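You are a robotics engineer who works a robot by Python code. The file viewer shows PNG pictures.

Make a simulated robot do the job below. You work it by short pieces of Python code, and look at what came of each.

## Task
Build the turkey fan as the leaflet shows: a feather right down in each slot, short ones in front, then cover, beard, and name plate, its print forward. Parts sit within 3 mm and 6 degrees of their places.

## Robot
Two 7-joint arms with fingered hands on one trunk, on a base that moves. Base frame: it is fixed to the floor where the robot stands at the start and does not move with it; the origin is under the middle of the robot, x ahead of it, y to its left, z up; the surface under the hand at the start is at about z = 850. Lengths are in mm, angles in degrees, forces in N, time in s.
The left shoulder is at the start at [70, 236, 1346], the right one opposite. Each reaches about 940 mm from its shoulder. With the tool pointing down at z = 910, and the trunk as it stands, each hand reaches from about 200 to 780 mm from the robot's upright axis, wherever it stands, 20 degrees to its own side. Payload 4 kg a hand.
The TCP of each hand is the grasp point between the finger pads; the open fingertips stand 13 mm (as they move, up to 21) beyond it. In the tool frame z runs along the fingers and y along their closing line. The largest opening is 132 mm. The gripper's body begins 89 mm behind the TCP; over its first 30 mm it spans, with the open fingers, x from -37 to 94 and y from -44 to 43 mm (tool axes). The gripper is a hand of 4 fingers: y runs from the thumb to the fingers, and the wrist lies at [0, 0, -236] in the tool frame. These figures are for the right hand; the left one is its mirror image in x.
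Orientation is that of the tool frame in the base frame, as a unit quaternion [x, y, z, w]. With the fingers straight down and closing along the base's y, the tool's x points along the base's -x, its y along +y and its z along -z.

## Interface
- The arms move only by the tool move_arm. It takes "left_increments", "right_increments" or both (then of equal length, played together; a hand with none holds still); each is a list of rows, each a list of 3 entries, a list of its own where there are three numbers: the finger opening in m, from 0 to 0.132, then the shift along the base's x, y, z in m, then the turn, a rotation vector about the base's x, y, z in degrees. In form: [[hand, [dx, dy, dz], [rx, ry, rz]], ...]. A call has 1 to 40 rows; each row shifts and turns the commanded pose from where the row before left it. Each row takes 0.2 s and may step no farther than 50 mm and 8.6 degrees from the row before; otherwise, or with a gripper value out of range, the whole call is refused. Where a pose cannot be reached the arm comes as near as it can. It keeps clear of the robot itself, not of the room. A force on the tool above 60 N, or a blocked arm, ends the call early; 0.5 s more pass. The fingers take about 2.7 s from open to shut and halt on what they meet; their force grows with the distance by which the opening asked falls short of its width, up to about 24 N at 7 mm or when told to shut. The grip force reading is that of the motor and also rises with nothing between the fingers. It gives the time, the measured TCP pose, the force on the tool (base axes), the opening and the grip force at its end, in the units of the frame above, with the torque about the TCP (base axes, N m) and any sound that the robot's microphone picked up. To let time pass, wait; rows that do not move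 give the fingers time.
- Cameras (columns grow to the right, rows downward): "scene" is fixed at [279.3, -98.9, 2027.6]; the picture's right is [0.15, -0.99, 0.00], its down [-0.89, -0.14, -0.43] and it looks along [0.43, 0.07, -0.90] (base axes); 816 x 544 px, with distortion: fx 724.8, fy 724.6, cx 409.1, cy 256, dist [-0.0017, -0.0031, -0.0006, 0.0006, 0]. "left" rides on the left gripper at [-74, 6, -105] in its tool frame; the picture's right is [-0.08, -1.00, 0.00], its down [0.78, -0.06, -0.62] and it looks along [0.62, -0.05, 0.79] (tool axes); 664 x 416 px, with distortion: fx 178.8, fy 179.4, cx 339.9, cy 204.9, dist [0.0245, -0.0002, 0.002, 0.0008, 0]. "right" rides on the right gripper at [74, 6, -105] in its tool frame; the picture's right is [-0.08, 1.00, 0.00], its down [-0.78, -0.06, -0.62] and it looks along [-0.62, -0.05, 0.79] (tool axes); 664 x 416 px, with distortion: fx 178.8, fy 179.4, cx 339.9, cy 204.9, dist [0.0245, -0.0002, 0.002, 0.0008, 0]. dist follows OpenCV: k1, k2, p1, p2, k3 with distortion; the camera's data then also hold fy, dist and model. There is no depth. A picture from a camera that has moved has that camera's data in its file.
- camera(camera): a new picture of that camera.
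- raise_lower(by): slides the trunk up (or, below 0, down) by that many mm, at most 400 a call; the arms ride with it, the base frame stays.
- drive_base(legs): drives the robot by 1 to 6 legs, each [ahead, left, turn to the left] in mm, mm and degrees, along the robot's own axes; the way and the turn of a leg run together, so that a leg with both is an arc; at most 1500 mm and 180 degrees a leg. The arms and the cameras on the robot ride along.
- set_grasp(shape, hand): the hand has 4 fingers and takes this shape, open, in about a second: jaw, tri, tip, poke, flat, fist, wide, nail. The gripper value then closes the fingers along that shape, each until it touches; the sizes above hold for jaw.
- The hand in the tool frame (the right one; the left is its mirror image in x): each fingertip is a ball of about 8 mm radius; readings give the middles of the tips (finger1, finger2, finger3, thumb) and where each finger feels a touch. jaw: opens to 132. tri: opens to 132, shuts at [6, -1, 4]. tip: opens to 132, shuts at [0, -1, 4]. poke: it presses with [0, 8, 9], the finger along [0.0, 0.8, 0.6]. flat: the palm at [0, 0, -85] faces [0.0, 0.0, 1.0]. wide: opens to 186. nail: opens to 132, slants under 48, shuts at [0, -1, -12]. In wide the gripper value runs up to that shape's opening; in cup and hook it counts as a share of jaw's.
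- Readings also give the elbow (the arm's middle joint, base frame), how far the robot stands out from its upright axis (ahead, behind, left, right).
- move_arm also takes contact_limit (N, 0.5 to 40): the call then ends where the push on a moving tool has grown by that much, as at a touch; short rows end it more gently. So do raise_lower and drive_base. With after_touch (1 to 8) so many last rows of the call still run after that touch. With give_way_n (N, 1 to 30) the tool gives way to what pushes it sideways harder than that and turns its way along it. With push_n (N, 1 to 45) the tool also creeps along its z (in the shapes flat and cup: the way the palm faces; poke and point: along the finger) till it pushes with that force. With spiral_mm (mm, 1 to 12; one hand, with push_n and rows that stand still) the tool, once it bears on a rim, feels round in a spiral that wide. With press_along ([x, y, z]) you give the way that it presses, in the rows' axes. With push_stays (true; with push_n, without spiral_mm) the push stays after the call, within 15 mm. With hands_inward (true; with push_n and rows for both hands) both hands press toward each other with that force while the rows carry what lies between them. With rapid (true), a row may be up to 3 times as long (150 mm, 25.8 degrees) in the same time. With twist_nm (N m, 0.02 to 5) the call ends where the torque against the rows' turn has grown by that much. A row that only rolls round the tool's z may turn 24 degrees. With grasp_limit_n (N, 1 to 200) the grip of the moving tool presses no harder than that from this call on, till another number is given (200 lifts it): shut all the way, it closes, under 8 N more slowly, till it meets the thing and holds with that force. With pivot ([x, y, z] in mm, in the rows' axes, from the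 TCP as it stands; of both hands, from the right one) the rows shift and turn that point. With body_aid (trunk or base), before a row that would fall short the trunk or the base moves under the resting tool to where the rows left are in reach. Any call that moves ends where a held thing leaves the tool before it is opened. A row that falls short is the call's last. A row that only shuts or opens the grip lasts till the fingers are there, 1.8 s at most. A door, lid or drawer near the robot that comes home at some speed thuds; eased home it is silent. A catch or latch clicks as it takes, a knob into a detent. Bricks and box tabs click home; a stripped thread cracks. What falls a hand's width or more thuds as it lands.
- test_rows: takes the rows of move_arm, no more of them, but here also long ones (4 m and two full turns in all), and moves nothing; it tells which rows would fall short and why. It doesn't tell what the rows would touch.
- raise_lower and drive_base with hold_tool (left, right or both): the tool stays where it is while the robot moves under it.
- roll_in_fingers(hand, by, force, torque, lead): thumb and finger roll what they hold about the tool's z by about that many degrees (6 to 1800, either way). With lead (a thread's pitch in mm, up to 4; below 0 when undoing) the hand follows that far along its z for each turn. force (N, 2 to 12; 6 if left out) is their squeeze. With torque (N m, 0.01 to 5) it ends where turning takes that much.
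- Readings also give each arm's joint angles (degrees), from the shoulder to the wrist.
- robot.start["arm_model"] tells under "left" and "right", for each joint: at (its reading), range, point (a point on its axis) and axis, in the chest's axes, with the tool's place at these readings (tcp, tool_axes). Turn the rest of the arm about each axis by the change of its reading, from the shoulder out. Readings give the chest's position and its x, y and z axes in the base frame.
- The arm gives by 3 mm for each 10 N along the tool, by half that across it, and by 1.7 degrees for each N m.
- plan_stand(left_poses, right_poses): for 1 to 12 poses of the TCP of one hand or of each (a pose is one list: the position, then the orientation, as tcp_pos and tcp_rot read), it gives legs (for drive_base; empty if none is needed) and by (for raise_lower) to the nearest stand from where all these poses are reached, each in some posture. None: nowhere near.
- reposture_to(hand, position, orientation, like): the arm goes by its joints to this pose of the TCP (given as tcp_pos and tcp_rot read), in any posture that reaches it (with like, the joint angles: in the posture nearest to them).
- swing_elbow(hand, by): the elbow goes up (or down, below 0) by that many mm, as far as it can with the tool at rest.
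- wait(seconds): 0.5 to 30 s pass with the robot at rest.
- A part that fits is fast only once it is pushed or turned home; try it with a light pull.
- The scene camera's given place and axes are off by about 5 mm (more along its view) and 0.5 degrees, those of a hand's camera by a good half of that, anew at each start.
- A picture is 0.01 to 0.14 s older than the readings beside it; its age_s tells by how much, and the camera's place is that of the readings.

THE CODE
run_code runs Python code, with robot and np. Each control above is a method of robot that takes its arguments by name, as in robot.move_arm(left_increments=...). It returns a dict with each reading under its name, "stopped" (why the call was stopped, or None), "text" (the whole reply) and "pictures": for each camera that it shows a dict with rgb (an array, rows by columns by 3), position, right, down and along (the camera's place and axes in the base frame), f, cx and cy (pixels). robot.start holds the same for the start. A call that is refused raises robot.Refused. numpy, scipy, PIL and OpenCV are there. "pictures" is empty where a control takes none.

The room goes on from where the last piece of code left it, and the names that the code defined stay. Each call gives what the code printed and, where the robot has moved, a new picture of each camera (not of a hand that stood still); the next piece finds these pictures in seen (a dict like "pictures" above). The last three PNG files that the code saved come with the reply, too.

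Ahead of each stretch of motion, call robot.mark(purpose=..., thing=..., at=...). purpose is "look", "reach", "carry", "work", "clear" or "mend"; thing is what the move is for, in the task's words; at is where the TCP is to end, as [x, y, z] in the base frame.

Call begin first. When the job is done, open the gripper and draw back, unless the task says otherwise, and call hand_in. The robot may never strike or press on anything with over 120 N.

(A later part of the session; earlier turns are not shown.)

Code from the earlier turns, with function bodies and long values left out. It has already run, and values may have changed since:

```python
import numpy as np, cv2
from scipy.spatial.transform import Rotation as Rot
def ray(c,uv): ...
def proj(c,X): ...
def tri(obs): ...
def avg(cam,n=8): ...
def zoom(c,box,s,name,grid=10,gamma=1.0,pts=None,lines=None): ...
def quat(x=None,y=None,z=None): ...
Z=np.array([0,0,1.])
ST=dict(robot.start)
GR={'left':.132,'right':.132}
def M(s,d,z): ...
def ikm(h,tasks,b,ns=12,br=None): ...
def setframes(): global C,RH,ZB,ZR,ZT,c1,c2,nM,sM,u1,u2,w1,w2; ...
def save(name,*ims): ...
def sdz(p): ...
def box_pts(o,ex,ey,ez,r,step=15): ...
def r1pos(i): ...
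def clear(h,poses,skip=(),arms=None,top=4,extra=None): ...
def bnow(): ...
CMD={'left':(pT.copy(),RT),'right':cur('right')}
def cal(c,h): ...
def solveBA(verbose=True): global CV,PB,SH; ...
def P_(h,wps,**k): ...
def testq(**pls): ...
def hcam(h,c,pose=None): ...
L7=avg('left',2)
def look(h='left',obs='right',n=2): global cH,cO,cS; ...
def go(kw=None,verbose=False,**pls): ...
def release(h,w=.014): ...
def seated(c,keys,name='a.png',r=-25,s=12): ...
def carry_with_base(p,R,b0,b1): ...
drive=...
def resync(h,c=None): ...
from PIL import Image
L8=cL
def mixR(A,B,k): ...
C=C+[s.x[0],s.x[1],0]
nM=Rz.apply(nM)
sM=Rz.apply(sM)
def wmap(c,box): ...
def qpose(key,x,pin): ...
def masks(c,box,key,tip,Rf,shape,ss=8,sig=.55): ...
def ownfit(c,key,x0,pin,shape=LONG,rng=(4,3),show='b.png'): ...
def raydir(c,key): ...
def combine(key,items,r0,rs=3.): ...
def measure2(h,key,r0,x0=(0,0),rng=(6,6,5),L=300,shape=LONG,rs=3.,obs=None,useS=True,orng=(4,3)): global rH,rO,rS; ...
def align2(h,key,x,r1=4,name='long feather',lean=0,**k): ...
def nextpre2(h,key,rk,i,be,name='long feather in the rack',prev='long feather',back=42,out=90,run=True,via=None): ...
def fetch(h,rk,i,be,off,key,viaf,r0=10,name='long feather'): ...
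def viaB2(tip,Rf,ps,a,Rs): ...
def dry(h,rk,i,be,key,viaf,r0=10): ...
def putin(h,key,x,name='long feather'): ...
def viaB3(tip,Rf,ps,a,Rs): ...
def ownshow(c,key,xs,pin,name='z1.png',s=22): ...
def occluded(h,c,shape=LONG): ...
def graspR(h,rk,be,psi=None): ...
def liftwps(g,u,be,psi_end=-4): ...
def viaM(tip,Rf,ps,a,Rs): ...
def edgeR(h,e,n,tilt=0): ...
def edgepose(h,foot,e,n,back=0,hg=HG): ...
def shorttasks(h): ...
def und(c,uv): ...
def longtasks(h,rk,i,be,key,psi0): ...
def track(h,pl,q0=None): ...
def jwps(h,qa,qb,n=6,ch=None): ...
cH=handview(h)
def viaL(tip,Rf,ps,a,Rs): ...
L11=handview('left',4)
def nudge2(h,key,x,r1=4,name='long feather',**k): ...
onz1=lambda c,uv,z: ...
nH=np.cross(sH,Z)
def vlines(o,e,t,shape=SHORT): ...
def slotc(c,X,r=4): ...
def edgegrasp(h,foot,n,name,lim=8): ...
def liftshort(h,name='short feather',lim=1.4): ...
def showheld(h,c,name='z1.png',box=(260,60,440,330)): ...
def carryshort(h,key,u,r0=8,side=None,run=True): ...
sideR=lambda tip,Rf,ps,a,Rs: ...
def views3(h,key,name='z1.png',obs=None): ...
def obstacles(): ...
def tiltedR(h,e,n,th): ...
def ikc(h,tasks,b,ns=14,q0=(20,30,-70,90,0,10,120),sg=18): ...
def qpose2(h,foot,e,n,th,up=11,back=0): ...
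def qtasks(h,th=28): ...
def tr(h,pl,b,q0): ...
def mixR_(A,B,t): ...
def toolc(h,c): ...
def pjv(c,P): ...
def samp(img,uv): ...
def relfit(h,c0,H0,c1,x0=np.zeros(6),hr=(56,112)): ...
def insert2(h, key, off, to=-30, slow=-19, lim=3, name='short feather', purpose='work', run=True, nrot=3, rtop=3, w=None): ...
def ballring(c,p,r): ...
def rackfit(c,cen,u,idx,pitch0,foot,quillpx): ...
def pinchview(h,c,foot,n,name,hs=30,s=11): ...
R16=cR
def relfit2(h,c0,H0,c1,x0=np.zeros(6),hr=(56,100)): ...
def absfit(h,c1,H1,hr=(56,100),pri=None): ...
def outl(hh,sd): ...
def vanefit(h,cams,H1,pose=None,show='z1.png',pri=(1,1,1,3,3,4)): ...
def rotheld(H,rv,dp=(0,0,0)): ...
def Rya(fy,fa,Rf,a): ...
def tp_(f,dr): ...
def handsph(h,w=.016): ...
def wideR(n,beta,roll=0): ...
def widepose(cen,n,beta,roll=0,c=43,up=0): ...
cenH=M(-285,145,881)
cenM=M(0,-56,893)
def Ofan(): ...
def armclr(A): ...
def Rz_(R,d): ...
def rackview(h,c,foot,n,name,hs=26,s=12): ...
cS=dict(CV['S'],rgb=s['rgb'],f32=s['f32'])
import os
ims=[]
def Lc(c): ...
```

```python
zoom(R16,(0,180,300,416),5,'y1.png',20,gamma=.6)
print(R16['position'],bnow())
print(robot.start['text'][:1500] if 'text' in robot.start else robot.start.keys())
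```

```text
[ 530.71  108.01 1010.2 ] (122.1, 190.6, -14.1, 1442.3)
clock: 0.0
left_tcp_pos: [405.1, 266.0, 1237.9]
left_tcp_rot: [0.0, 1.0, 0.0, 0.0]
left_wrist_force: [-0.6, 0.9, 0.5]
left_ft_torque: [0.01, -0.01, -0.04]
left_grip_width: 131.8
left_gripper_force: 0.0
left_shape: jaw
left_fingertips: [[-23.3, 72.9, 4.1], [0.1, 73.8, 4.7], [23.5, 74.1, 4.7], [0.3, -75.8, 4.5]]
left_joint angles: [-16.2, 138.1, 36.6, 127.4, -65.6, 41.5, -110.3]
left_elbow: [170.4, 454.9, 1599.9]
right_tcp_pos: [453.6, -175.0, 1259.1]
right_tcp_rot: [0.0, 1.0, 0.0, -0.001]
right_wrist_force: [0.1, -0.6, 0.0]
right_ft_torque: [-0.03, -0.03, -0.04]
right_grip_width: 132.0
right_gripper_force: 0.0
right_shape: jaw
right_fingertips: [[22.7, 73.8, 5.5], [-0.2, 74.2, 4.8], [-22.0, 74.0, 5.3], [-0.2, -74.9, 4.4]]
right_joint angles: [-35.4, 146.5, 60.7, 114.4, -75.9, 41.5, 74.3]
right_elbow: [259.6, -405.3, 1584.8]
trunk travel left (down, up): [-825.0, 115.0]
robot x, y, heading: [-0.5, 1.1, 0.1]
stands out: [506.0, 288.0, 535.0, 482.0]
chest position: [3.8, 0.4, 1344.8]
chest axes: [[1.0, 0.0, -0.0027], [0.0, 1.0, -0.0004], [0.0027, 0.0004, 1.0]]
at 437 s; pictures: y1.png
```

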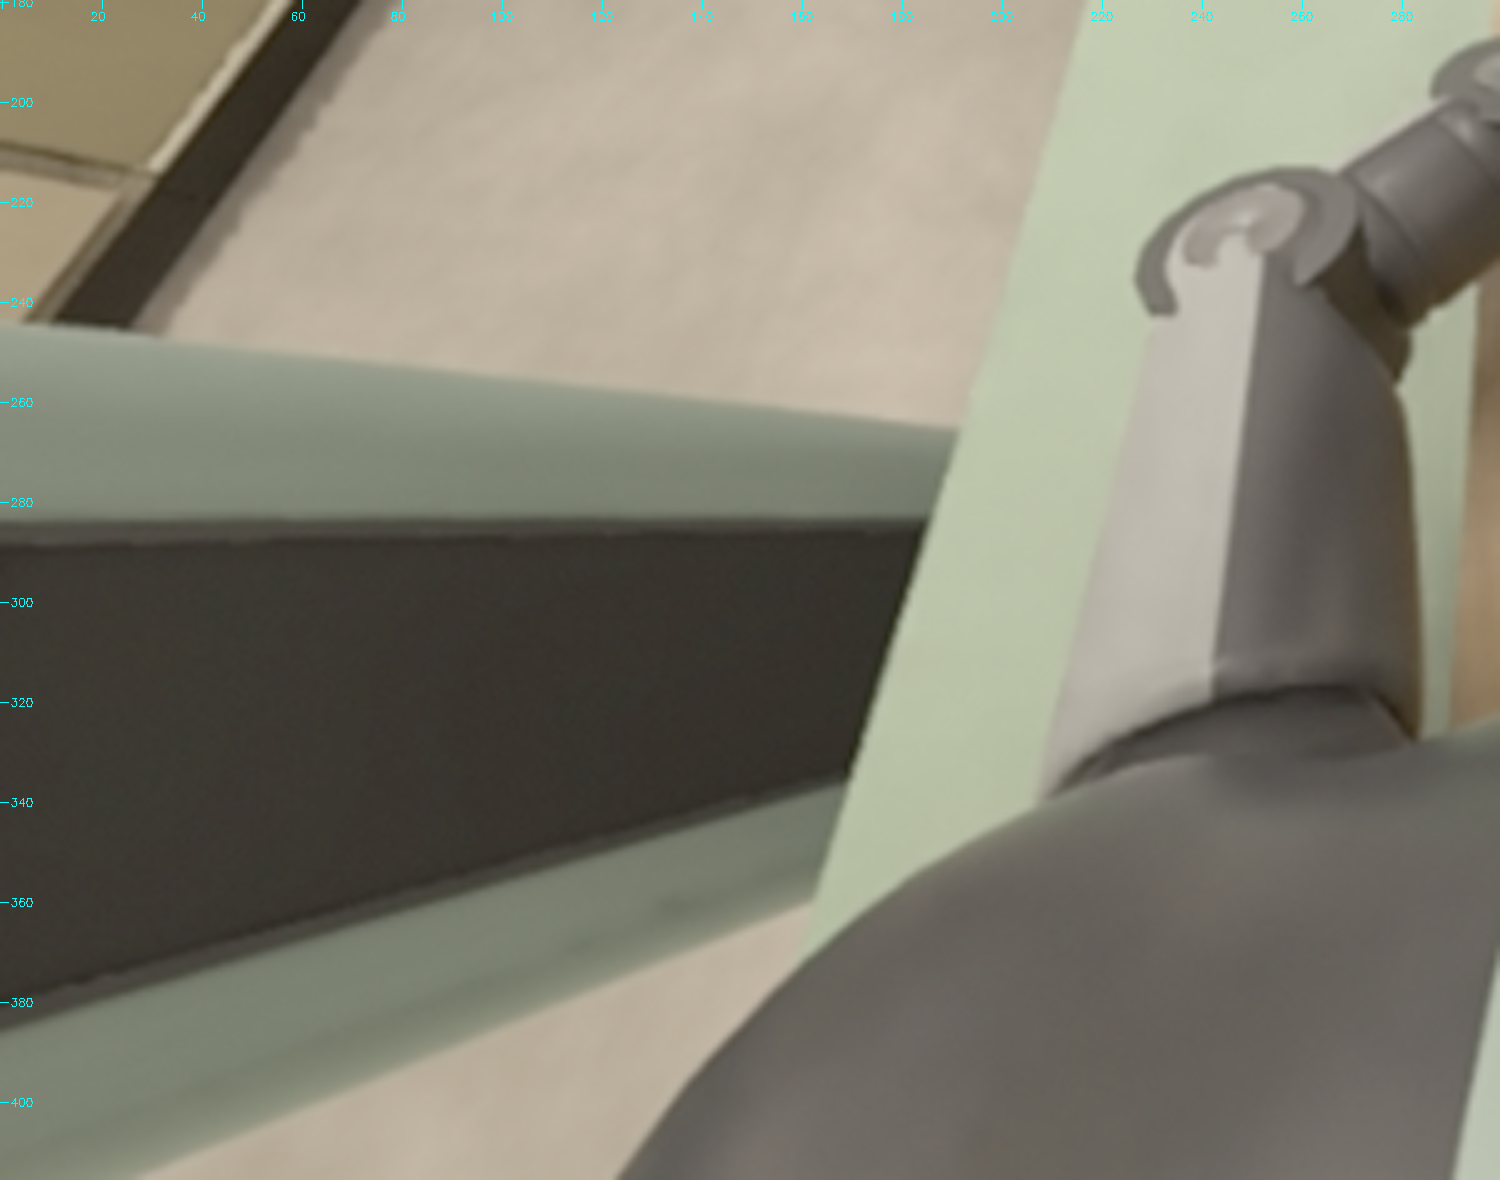

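```python
Bn=bnow();Rb=Rot.from_euler('z',Bn[2],degrees=True);cp=Rb.inv().apply(R16['position']-[Bn[0],Bn[1],0]);print(cp)
az=[]
for uv in[(20,283.5),(180,283),(20,380),(165,337)]:
    d=Rb.inv().apply(ray(R16,np.array(uv,float))[0]);az.append(d[1]/d[0]);print(d.round(3),d[1]/d[0])
k1,k2=np.mean(az[:2]),np.mean(az[2:]);dx=-2*cp[1]/(k1+k2);print('front x',cp[0]+dx,'half w',cp[1]+k1*dx)
nT=np.array([.966,-.258,0]);dT=lambda b:(np.array([385,90,0])-[b[0],b[1],0])@nT
aB=(M(157,184,862)-M(337,158,862));aB/=np.linalg.norm(aB);ferr=M(337,158,862.5)
def beardR(ax,tau,lam=0):
    t=np.radians(tau);z=ax*np.cos(t)-Z*np.sin(t);x=-(Z*np.cos(t)+ax*np.sin(t));R=quat(x=x,z=z);return Rot.from_rotvec(ax*np.radians(lam))*R
def bpose(p,ax,tau,lam=0,up=0,back=0):
    R=beardR(ax,tau,lam);return p+Z*up-R.apply([0,-1,4.3+back]),R
print('y of fetch',beardR(aB,55).apply([0,1,0]),'z lean',beardR(-sM,90,35).apply([0,0,1]),nM)
TL=[('f',*bpose(ferr+aB*5,aB,55,0,1)),('f+',*bpose(ferr,aB,55,0,1,50)),('mid',*bpose(M(385,30,900),-sM,55)),('set',*bpose(M(372,-90,863),-sM,55)),('reg',*bpose(M(345,-90,863),-sM,90))]
for b in[(224,20,-8,1443),(260,60,-14,1443),(280,120,-14,1443),(280,120,-14,1350),(260,60,-14,1350),(290,190,-14,1380),(250,120,-14,1330),(230,20,-14,1330),(220,-100,-10,1300)]:
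    sc,Q,A=ikm('left',TL,b,ns=24);print(b,round(dT(b)),sc.round(),[round(armclr(a_)) for a_ in A],Q[0].round())
```

```text
[ 416.42   19.45 1010.2 ]
[-0.87  0.06 -0.48] -0.07189208748620807
[-0.68  0.05 -0.73] -0.06985639956365583
[-0.82 -0.15 -0.55] 0.1837513523124418
[-0.67 -0.12 -0.73] 0.18356288563822734
front x 71.59560213370065 half w 43.88429781304259
y of fetch [ 1.   -0.07 -0.  ] z lean [ 0.56 -0.12 -0.82] [ 0.98 -0.21  0.  ]
(224, 20, -8, 1443) 137 [-6. -2. 36. 41. 30.] [72, 95, 128, 128, 21] [ 56.   9.  45.   4.  -0. -70. -25.]
(260, 60, -14, 1443) 113 [33. 38. 36. 50. 19.] [101, 141, 128, 128, 21] [  65.   28. -114.   35.  -29.   44.  128.]
(280, 120, -14, 1443) 109 [36. 25. 34. 47. 22.] [110, 148, 128, 128, 21] [ 60.  27. -93.  38. -45.  29. 115.]
(280, 120, -14, 1350) 109 [26. 33. 31. 34.  9.] [115, 155, 128, 128, 21] [ 62.  37. -78.  58. -58.  16. 117.]
(260, 60, -14, 1350) 113 [22. 35. 35. 36. 16.] [102, 147, 128, 128, 21] [ 64.  38. -78.  48. -62.  22. 107.]
(290, 190, -14, 1380) 118 [40. 30. 33. 36.  8.] [123, 156, 128, 128, 21] [ 68.  30. -99.  58. -41.  22. 132.]
(250, 120, -14, 1330) 138 [31. 30. 31. 35. 11.] [110, 149, 128, 128, 21] [ 71.  34. -93.  52. -53.  27. 121.]
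(230, 20, -14, 1330) 132 [30. 31. 27. 39. 20.] [88, 134, 128, 128, 21] [  74.   36. -101.   40.  -54.   40.  112.]
(220, -100, -10, 1300) 110 [18. 13. 21. 29. 17.] [3, 34, 125, 128, 21] [ 56.  17.  52.  24. -39. -97.   7.]
at 437 s; pictures: none, as the robot has not moved
```

```python
TR=[('pick',*widepose(cenH,nH,74,5)),('pick+',*widepose(cenH,nH,74,5,up=50)),('out',*widepose(M(-480,60,930),nH,74,5)),('front',*widepose(M(-300,-130,930),nM,66,5)),('pl+',*widepose(cenM,nM,62,0,up=22)),('pl',*widepose(cenM,nM,68,0)),
    ('np',M(-285,107,885),wideR(nH,82,8)),('npl',M(0,-133,895),wideR(nM,82,0))]
TL2=[('reg',*bpose(M(345,-90,863),-sM,90)),('bpl',*bpose(M(55,-95.5,894),-sM,90,35)),('bpl+',*bpose(M(55,-110,930),-sM,90,30))]
for y in(-100,-150,-200,-250):
  for hd in(-22,-13,-4):
    x=385-(110+(90-y)*.258)/.966;b=(round(x),y,hd,1445)
    sc,Q,A=ikc('right',TR,b,ns=12,q0=(50,15,-80,75,-35,-50,15),sg=22);s2,Q2,A2=ikm('left',TL2,b,ns=14)
    print(b,sc.round(),[round(armclr(a_)) for a_ in A[[0,5,6]]],s2.round())
```

```text
(220, -100, -22, 1445) [33. 35. 34. 18. 26. 23. 28. 19.] [16, 55, 11] [38. 24. 16.]
(220, -100, -13, 1445) [38. 29. 38. 13. 25. 27. 31. 20.] [22, 55, 17] [32. 28. 21.]
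(220, -100, -4, 1445) [32. 26. 40.  8. 23. 24. 38. 19.] [23, 55, 23] [33. 31. 23.]
(207, -150, -22, 1445) [29. 24. 36. 18. 18. 16. 30. 12.] [17, 55, 16] [41. 22. 13.]
(207, -150, -13, 1445) [31. 28. 32. 14. 25. 23. 29. 18.] [-16, 55, 19] [34. 25. 17.]
(207, -150, -4, 1445) [33. 27. 33.  8. 23. 24. 37. 19.] [26, 55, 25] [21. 28. 22.]
(194, -200, -22, 1445) [28. 23. 32. 20. 10.  8. 28.  6.] [18, 55, 16] [41. 21. 12.]
(194, -200, -13, 1445) [29. 29. 35. 16. 18. 15. 29. 11.] [24, 55, 21] [27. 23. 16.]
(194, -200, -4, 1445) [33. 26. 33. 11. 23. 22. 30. 18.] [29, 55, 25] [31. 27. 20.]
(180, -250, -22, 1445) [21. 23. 35. 23.  1. -7. 20. -9.] [17, 45, 12] [35. 22. 14.]
(180, -250, -13, 1445) [32. 26. 28. 19.  9.  6. 29.  4.] [26, 55, 22] [36. 24. 17.]
(180, -250, -4, 1445) [31. 25. 32. 14. 17. 14. 31. 11.] [31, 55, 27] [30. 28. 21.]
at 437 s; pictures: none, as the robot has not moved
```

```python
B1=np.array([260,60,-14.]);B2=np.array([207,-150,-13.]);B0=np.array(ST['robot x, y, heading'])
h='left';p,R=CMD[h];zt=R.apply([0,0,1]);RF=beardR(aB,55)
post=(M(415,-40,965),RF);pre=carry_with_base(*post,B1,B0);print(sdz(pre[0]))
g0=GR[h];GR[h]=.02
W=[(p-zt*20+Z*2,R,.024),(p-zt*55+Z*10+sM*18,R,.03),(M(290,-170,1000),mixR_(R,pre[1],.5),.04),pre+(.046,)]
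pl=P_(h,W,v=[11,22,38,38],w=7,blend=[10,22,70],acc=1.5);GR[h]=g0
A=track(h,pl);clear(h,pl[3:],arms=A[3:],top=6);print(len(pl),testq(left=pl))
sc,Q,A=ikc('left',[('post',*post),TL[0],TL[1],TL[2],TL[3]],(*B1,1443),q0=(45,35,-95,80,-10,20,125),sg=8);print(sc.round(),Q.round())
sc,Q,A=ikc('right',[('w',*CMD['right'])],(*B1,1443),q0=ST['right_joint angles'],sg=8);print(sc.round(),Q.round())
# clearance of the left hand while riding the drive
ride=[carry_with_base(*pre,B0,B0+(B1-B0)*f)+(.046,) for f in np.linspace(0,1,8)];clear(h,ride,top=4)
```

```text
[ 513.27 -201.5   965.  ]
left track margins [21, 23, 24, 26, 28, 29, 27, 25, 22, 20, 19, 18, 19, 21, 25, 30, 35, 37, 32, 27, 26] end q [ 21.  71. -43.  95. -58.  13. 112.]
left clear [('f1.5', 15.8, 0, 45), ('base', 18.1, 0, 30), ('hub', 23.5, 0, 45), ('f0.5', 25.6, 0, 47), ('m1.5', 30.6, 0, 45), ('m2.5', 32.6, 0, 15)]
['every row is in reach']
21 True
[45. 32. 40. 44. 51.] [[  65.   75. -100.   98.  -39.   20.  122.]
 [  65.   28. -113.   34.  -31.   44.  126.]
 [  68.   36. -107.   42.  -40.   40.  119.]
 [  65.   55. -103.   73.  -40.   29.  113.]
 [  49.   66.  -96.   91.  -33.   16.  111.]]
[0.] [[-11.  80. -26. 144. -51. -50.  33.]]
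left clear [('rack1', 68.4, 5, 30), ('shelf', 70.2, 7, 1), ('b3', 71.1, 7, 67), ('m2.5', 81.4, 7, 67)]
at 437 s; pictures: scene
```

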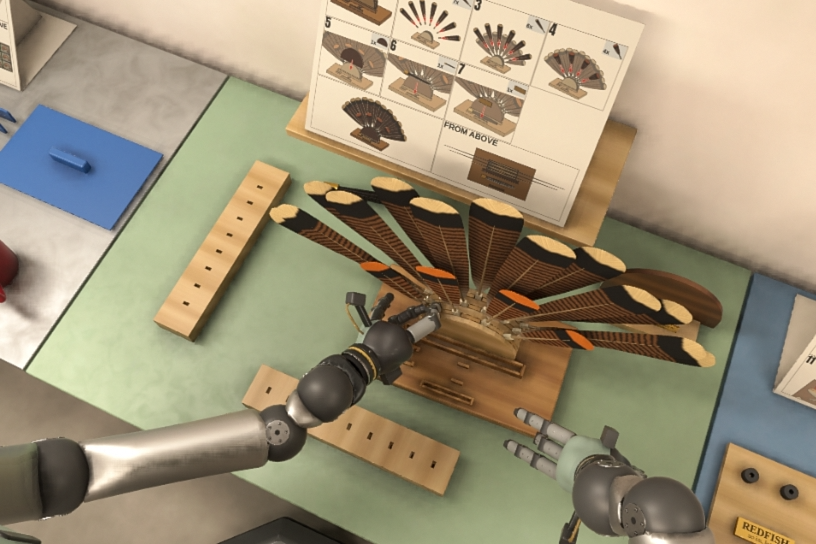

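```python
plL=pl
pR,RR=CMD['right'];postR=(M(-490,-75,1010),wideR(nM,72));preR=carry_with_base(*postR,B1,B0);print(sdz(preR[0]))
plR=P_('right',[preR+(.11,)],n=len(plL)-1,acc=3);A=track('right',plR)
ride=[carry_with_base(*preR,B0,B0+(B1-B0)*f)+(.11,) for f in np.linspace(0,1,8)];clear('right',ride,top=4)
Aend=A[-1];T1=lambda P:np.array([carry_with_base(p_,RR,B0,B1)[0] for p_ in P]);print('arm',armclr(T1(Aend)))
sc,Q,_=ikc('right',[('w',*postR)],(*B2,1443),q0=(20,60,-40,100,-60,-30,20),sg=8);print(sc.round(),Q.round())
print(testq(left=plL,right=plR))
```

```text
[-391.66 -238.08 1010.  ]
right track margins [20, 21, 22, 24, 26, 27, 29, 30, 32, 33, 34, 35, 36, 37, 38, 39, 40, 41, 42, 43, 43] end q [  6.  95. -38. 101. -40.  -3.   6.]
right clear [('b-3', 61.7, 7, 0), ('m-2.5', 93.0, 7, 1), ('cover', 133.1, 7, 0), ('table', 145.4, 0, 45)]
arm 195.9142274251352
[20.] [[ 27.  77. -48. 124. -64. -31.  32.]]
['every row is in reach']
True
at 437 s; pictures: scene
```

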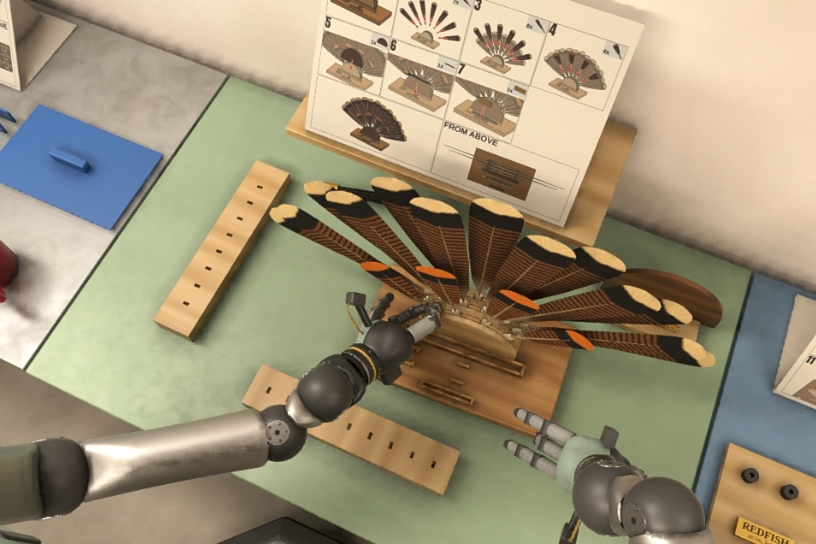

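```python
print('neighbour leaflet foot',sdz(onz1(cS,np.array([775,388.]),ZT)).round(),'board corner',sdz(onz1(cS,np.array([731,444.]),ZT+20)).round(),'table joint',sdz(onz1(cS,np.array([722,380.]),ZT)).round())
robot.mark(purpose='clear',thing='last short feather',at=plL[-1][0].tolist())
release('left',.02);plL[0]=(plL[0][0],plL[0][1],.02)
r=go(left=plL,right=plR)
look('left','right',6);seated(cS,[('f',-1.5),('f',-.5),('f',.5),('f',1.5),('m',2.5),('b',3)],'y1.png')
```

```text
neighbour leaflet foot [-505.   76.  851.] board corner [-447.  -48.  871.] table joint [-420.   59.  851.]
open 20.7 [0.7, 0.3, -0.5] []
left rows 20 err [-2.54 -2.58  1.  ] [ 0.08  0.02 -0.37]
right rows 20 err [ 1.18  1.05 -1.4 ] [-0.1   0.19 -0.35]
stopped: None clock 444.1
left pos [624.1, 403.1, 966.0] rot [0.699, 0.649, -0.22, 0.204] F [0.8, -0.4, -0.2] w 42.3 gf 0.1 q [29.4, 73.3, -54.9, 97.3, -52.9, 14.4, 114.7] elbow [400.0, 700.1, 1345.3]
right pos [403.8, -470.8, 1008.6] rot [0.107, 0.982, -0.018, 0.154] F [-0.5, -0.6, 0.6] w 108.4 gf 0.0 q [-2.4, 96.5, -31.2, 100.7, -38.0, -1.9, 7.5] elbow [77.4, -402.0, 1468.4]
depths [(('f', -1.5), -24.2), (('f', -0.5), -24.4), (('f', 0.5), -22.4), (('f', 1.5), -21.8), (('m', 2.5), -22.2), (('b', 3), -24.4)]
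at 444 s; pictures: scene, right, left, y1.png
```

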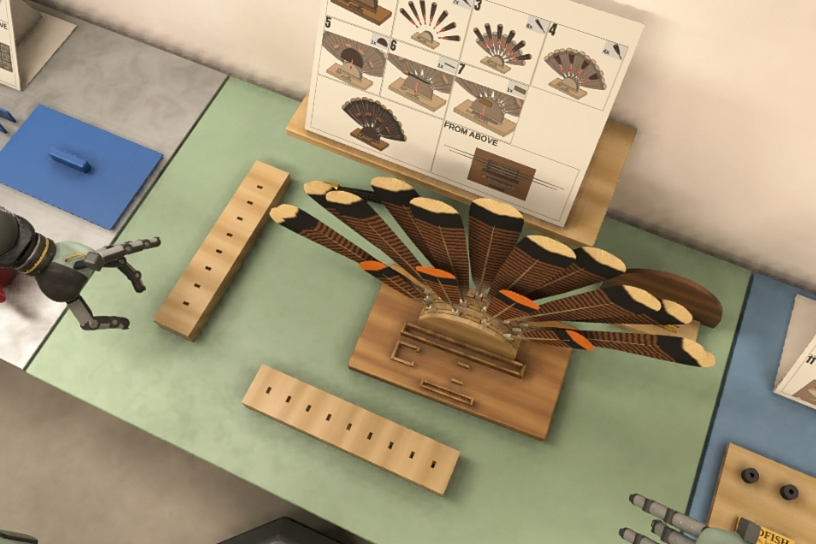

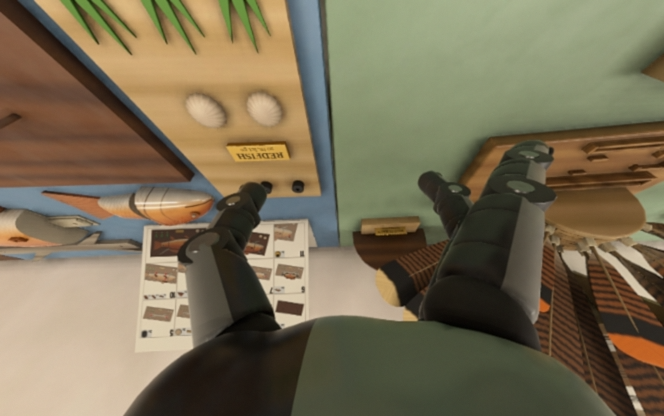

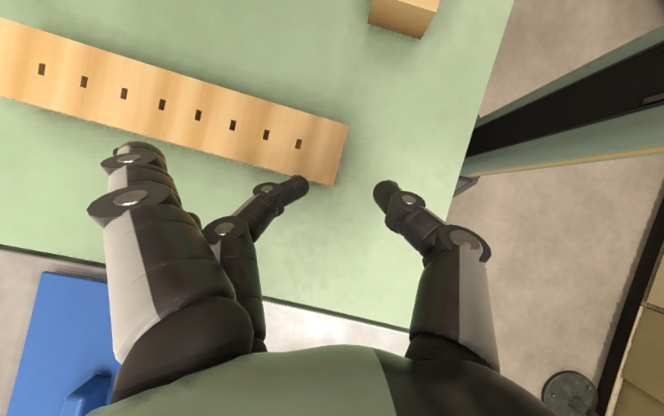

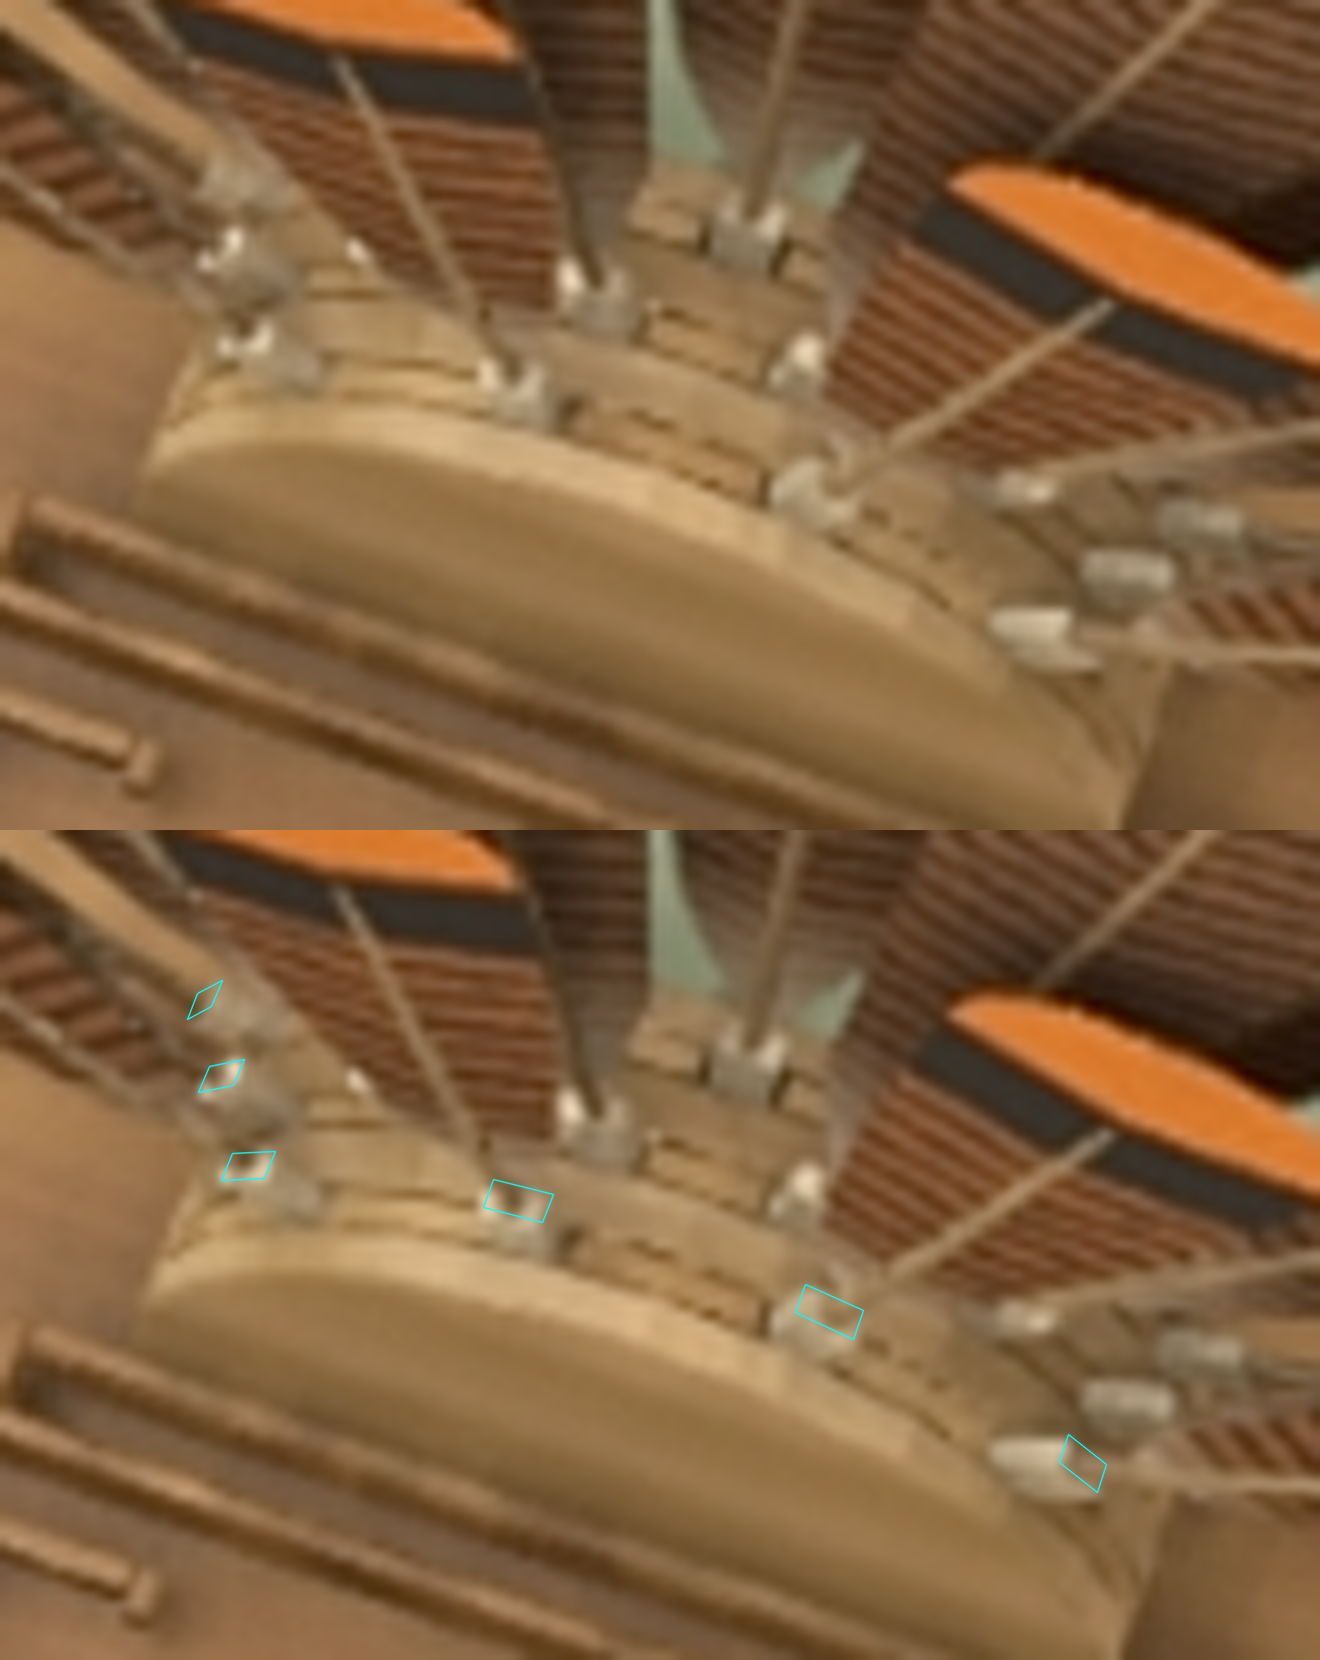

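```python
s=avg('scene',12);S10=dict(CV['S'],rgb=s['rgb'],f32=s['f32']);R18=hcam('right',avg('right',8))
robot.mark(purpose='reach',thing='beard',at=post[0].tolist())
r=drive(B1);print(r['text'][:300])
for hh in('left','right'):resync(hh,avg(hh,1))
look('left',None,6);L13=cH;R19=hcam('right',avg('right',8))
```

```text
base [265.   57.9 -13.7] None
left [763.8 274.6 966.2] [-4.23 -2.    1.2 ] [ 0.16 -0.02 -0.59]
right [ 543.6 -602.4 1008.7] [-6.54  0.08 -1.3 ] [-0.02  0.06 -0.62]
clock: 446.3
left_tcp_pos: [763.8, 274.6, 966.2]
left_tcp_rot: [0.698, 0.65, -0.219, 0.204]
left_wrist_force: [0.1, -1.2, 0.4]
left_ft_torque: [0.0, -0.01, 0.02]
left_grip_width: 42.4
left_gripper_force: 0.1
left_shape: tip
left_fingertips: [[-22.7, 102.0, -12.2], [0.0, 30.5, 5.7], [23.2, 101.1, -11
tcp by camera reading [764.88 275.77 967.55] by arm [763.8 274.6 966.2]
tcp by camera reading [ 544.99 -602.44 1009.61] by arm [ 543.6 -602.4 1008.7]
at 446 s; pictures: scene, right, left
```

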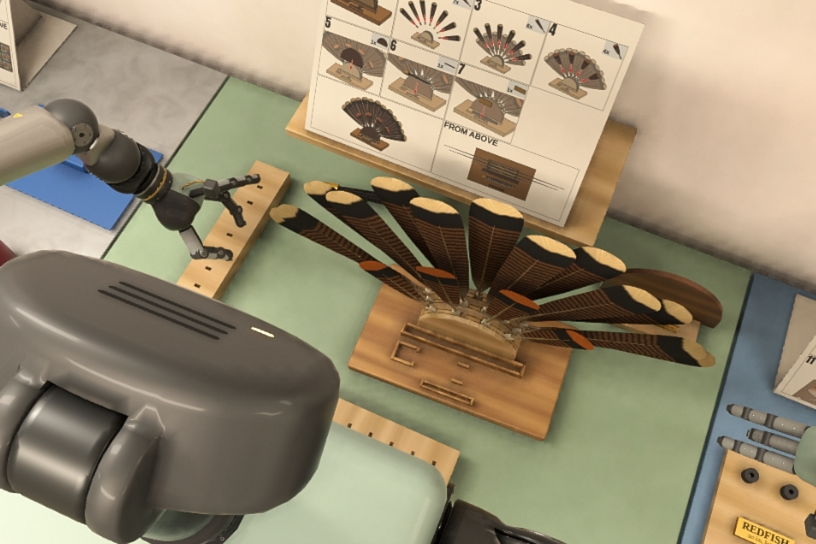

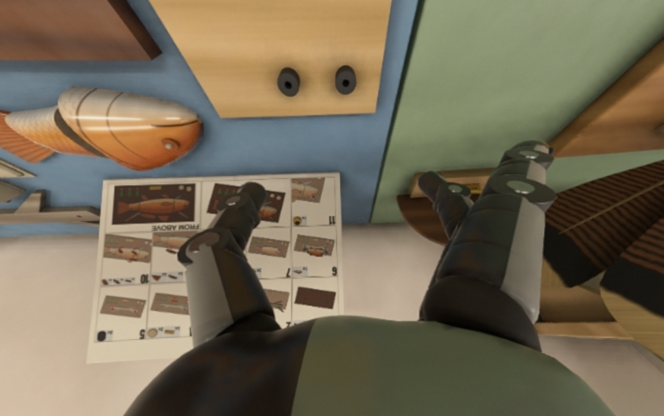

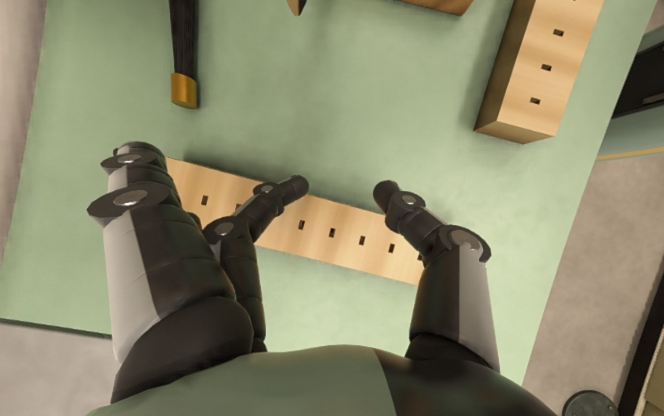

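```python
def cylL(c,p0,ax,L,r,n=24):
    a=np.cross(ax,Z);a/=np.linalg.norm(a);b=np.cross(a,ax);t=np.linspace(0,2*np.pi,n+1)
    ring=lambda q:q+r*(np.cos(t)[:,None]*a+np.sin(t)[:,None]*b)
    return [pjv(c,ring(p0)),pjv(c,ring(p0+ax*L))]
L=cylL(L13,ferr-aB*14,aB,28,11.5)+[pjv(L13,[ferr,ferr+aB*170])]
zoom(L13,(150,0,220,125),8,'t.png',10,gamma=.7);i0=np.array(Image.open('t.png'));zoom(L13,(150,0,220,125),8,'t.png',0,gamma=.7,lines=L);i1=np.array(Image.open('t.png'))
L=cylL(CV['S'],ferr-aB*14,aB,28,11.5)+[pjv(CV['S'],[ferr,ferr+aB*178])]
zoom(CV['S'],(312,172,432,218),10,'y2.png',10,gamma=.7,lines=L);os.remove('t.png');save('y1.png',i0,i1)
print(sdz(onz1(L13,np.array([301.,224.5]),ZR)),[sdz(r1pos(i)).round(1) for i in(3,4)])
```

```text
[457.25  -6.03 883.71] [array([460.1, -40.5, 883.7]), array([458. ,  -4.5, 883.7])]
at 446 s; pictures: y2.png, y1.png
```

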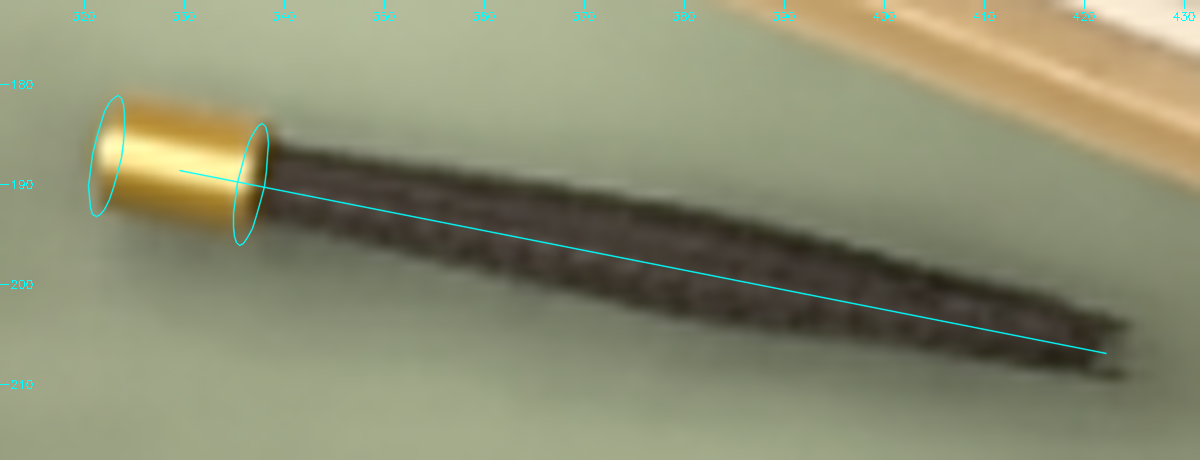

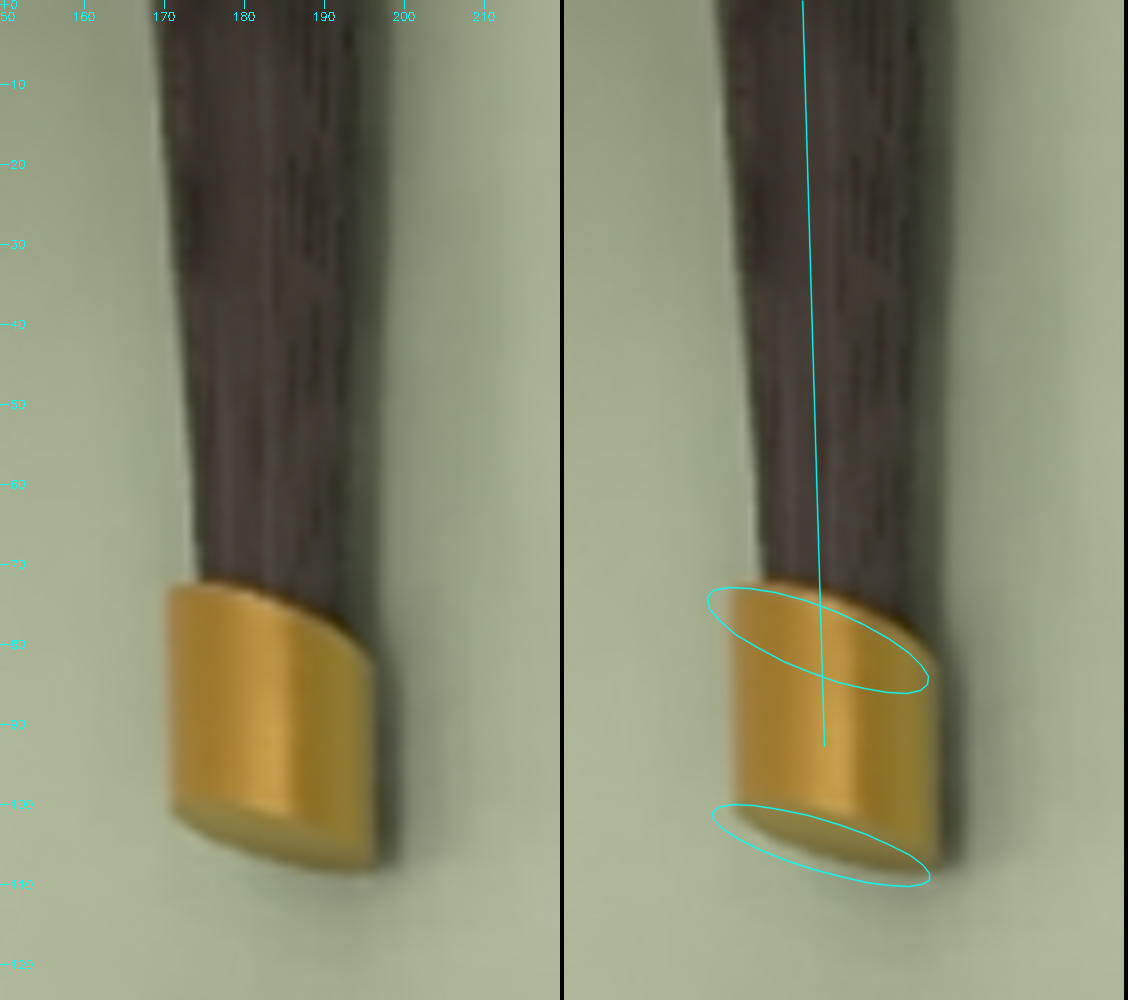

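```python
_obs2=obstacles
def obstacles():
    O=_obs2();C0=np.r_[C[:2],0]
    O['shelf']=box_pts(C0,sM,nM,Z,[(-146,367),(100,320),(1082,1099)],10)
    O['leaflet']=np.array([M(s,125+(z-1098)*.33,z) for s in np.arange(-110,345,15) for z in np.arange(1098,1420,15)])
    O['table']=np.array([[x,y,ZT] for x in np.arange(380,1100,8) for y in np.arange(-700,620,8)])
    O.pop('cover');O.update(XO);return O
XO={}
h='left';ferr=M(336,156.5,862);pg=ferr+aB*6
pre=bpose(pg,aB,55,0,1,38);g=bpose(pg,aB,55,0,1)
pl=P_(h,[(M(405,95,935),RF,.044),pre+(.040,)],v=[34,24],blend=[45],acc=2);A=track(h,pl);clear(h,pl,arms=A,top=6)
A=track(h,pl+[g+(.04,)]);clear(h,[g+(.04,),g+(.022,)],arms=[A[-1]]*2,top=6);print(testq(left=pl+[g+(.04,)]))
```

```text
left track margins [31, 30, 27, 24, 22, 21, 22, 23, 24, 26, 27] end q [ 62.  30. -88.  30. -57.  33. 101.]
left clear [('shelf', 15.0, 7, 67), ('table', 33.6, 10, 30), ('rack1', 34.5, 7, 15), ('leaflet', 43.7, 7, 67), ('b3', 59.0, 2, 67), ('m2.5', 78.0, 2, 67)]
left track margins [31, 30, 27, 24, 22, 21, 22, 23, 24, 26, 27, 19] end q [ 61.  23. -98.  21. -48.  41. 107.]
left clear [('table', 2.6, 0, 30), ('shelf', 36.6, 0, 72), ('rack1', 37.8, 0, 63), ('leaflet', 65.6, 0, 71), ('b3', 85.3, 1, 73), ('m2.5', 91.1, 1, 74)]
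['every row is in reach']
True
at 446 s; pictures: scene
```

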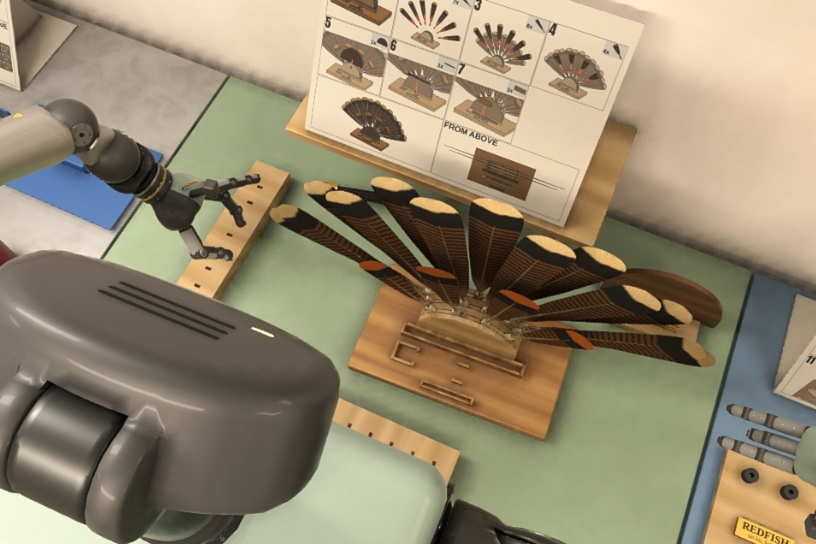

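```python
pl=P_(h,[(M(398,70,918),RF,.044),pre+(.040,)],v=[30,24],blend=[40],acc=2);A=track(h,pl);clear(h,pl,arms=A,top=5)
robot.mark(purpose='reach',thing='beard, by its ferrule',at=pl[-1][0].tolist())
r=go(left=pl)
def ferrview(c,name='y1.png',hs=34,s=9):
    u=proj(c,ferr);b=(int(u[0])-hs-12,max(0,int(u[1])-hs-14),int(u[0])+hs+12,int(u[1])+hs)
    p,R=CMD['left'];L=cylL(c,ferr-aB*14,aB,28,11)+[pjv(c,[ferr,ferr+aB*100]),pjv(c,[p+R.apply([0,y,4.2]) for y in(-22,20)])]
    zoom(c,b,s,name,5,gamma=.7);i0=np.array(Image.open(name));zoom(c,b,s,name,0,gamma=.7,lines=L);save(name,i0,np.array(Image.open(name)))
cL=hcam('left',avg('left',6));ferrview(cL)
```

```text
left track margins [31, 30, 29, 27, 25, 24, 24, 24, 24, 25, 26, 27] end q [ 62.  30. -88.  30. -57.  33. 101.]
left clear [('shelf', 21.7, 7, 67), ('rack1', 27.8, 5, 30), ('table', 33.6, 11, 30), ('leaflet', 47.8, 8, 67), ('b3', 50.1, 3, 67)]
left rows 11 err [-2.04  0.83 -1.95] [ 0.18  0.01 -0.21]
stopped: None clock 449.6
left pos [940.1, 176.8, 895.7] rot [0.698, 0.651, -0.219, 0.204] F [-0.3, 0.4, -0.2] w 39.7 gf 0.1 q [59.7, 27.9, -75.2, 24.4, -64.9, 24.7, 90.5] elbow [689.8, 335.7, 1289.0]
at 450 s; pictures: scene, left, y1.png
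```

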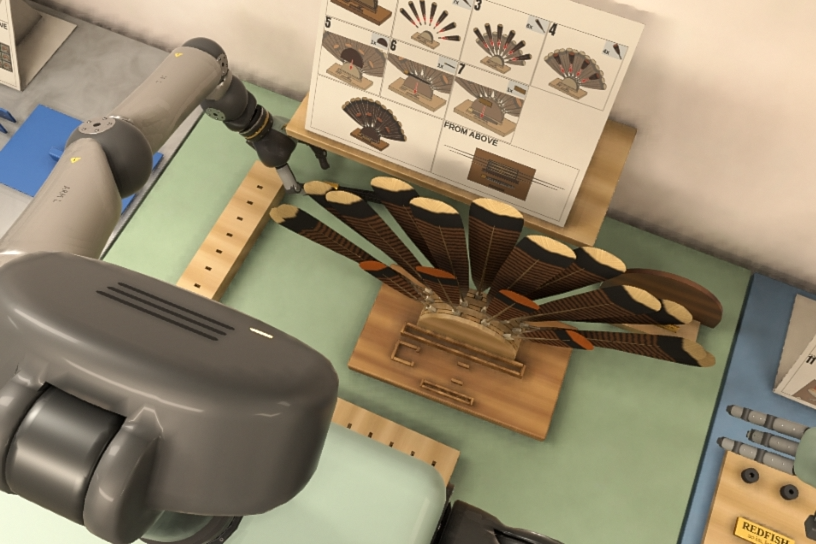

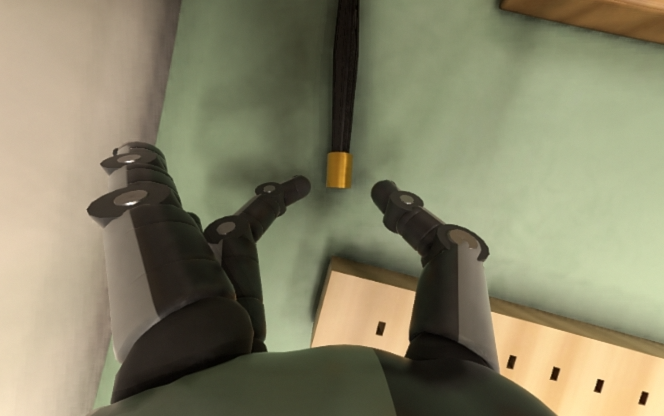

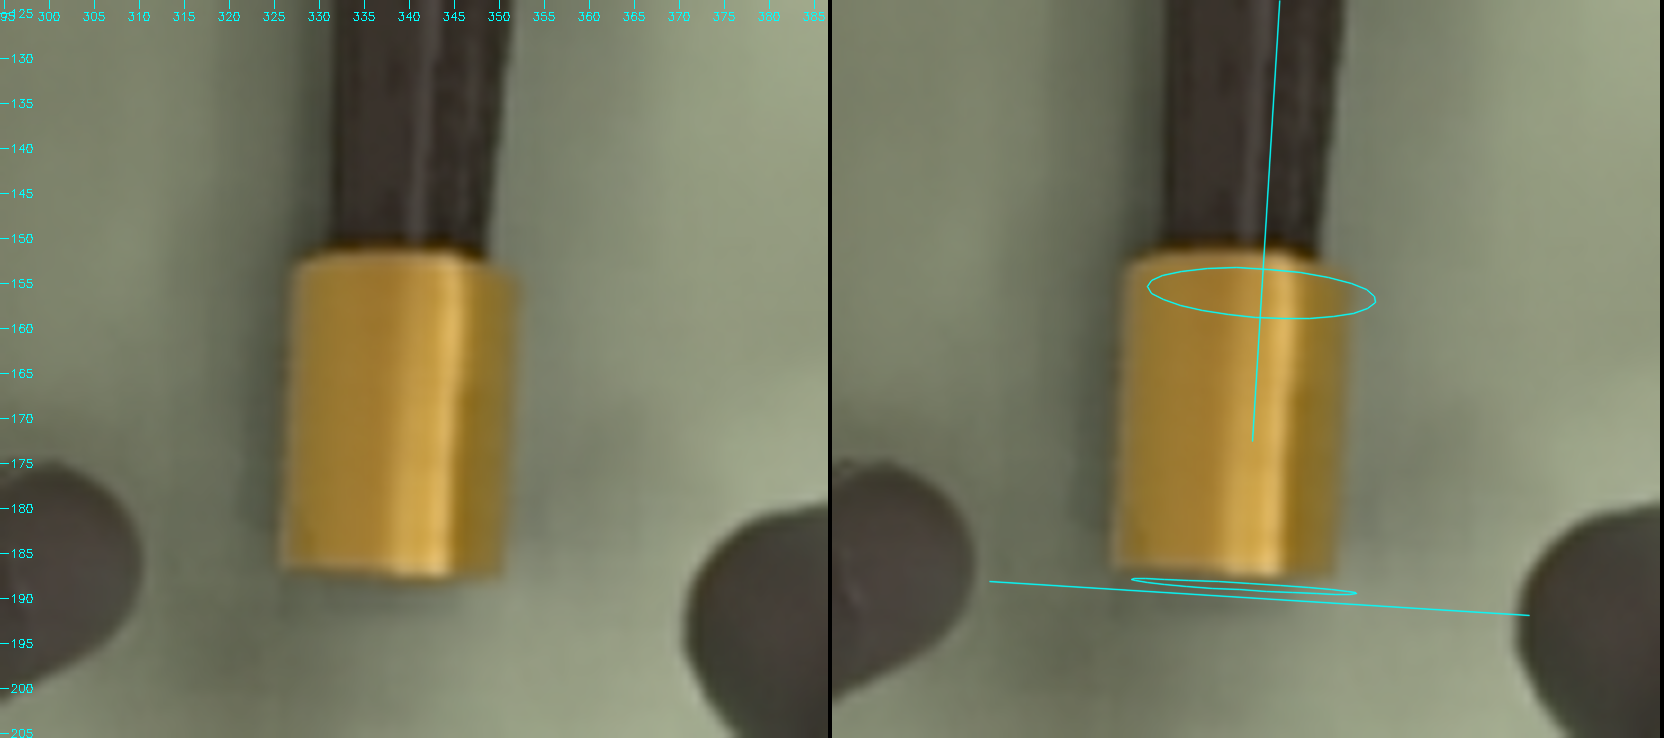

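```python
wB=np.cross(Z,aB);print(wB)
ferr=ferr+aB*1.6+wB*1.9;pg=ferr+aB*6
g=bpose(pg,aB,55,0,.3)
pl=P_(h,[bpose(pg,aB,55,0,.3,6)+(.034,),g+(.032,)],v=[6,2],blend=[0],acc=1)
robot.mark(purpose='reach',thing='beard, by its ferrule',at=g[0].tolist())
r=go({'contact_limit':2.5},left=pl);print(r['left_fingertips'],r.get('left_touch'),CMD[h][0]-g[0])
cL=hcam('left',avg('left',6));ferrview(cL)
```

```text
[ 1.   -0.07  0.  ]
left rows 10 err [-0.39 -1.3  -1.12] [ 0.16 -0.02 -0.29]
stopped: None clock 452.1
left pos [942.1, 151.2, 864.7] rot [0.698, 0.65, -0.219, 0.204] F [-0.1, 0.1, 0.3] w 31.4 gf 0.0 q [60.7, 20.4, -94.9, 16.3, -52.6, 40.5, 101.3] elbow [693.0, 292.0, 1280.0]
[[-22.7, 102.0, -12.2], [0.0, 23.6, 6.6], [23.2, 101.1, -11.3], [0.1, -26.1, 4.9]] None [0. 0. 0.]
at 452 s; pictures: scene, left, y1.png
```

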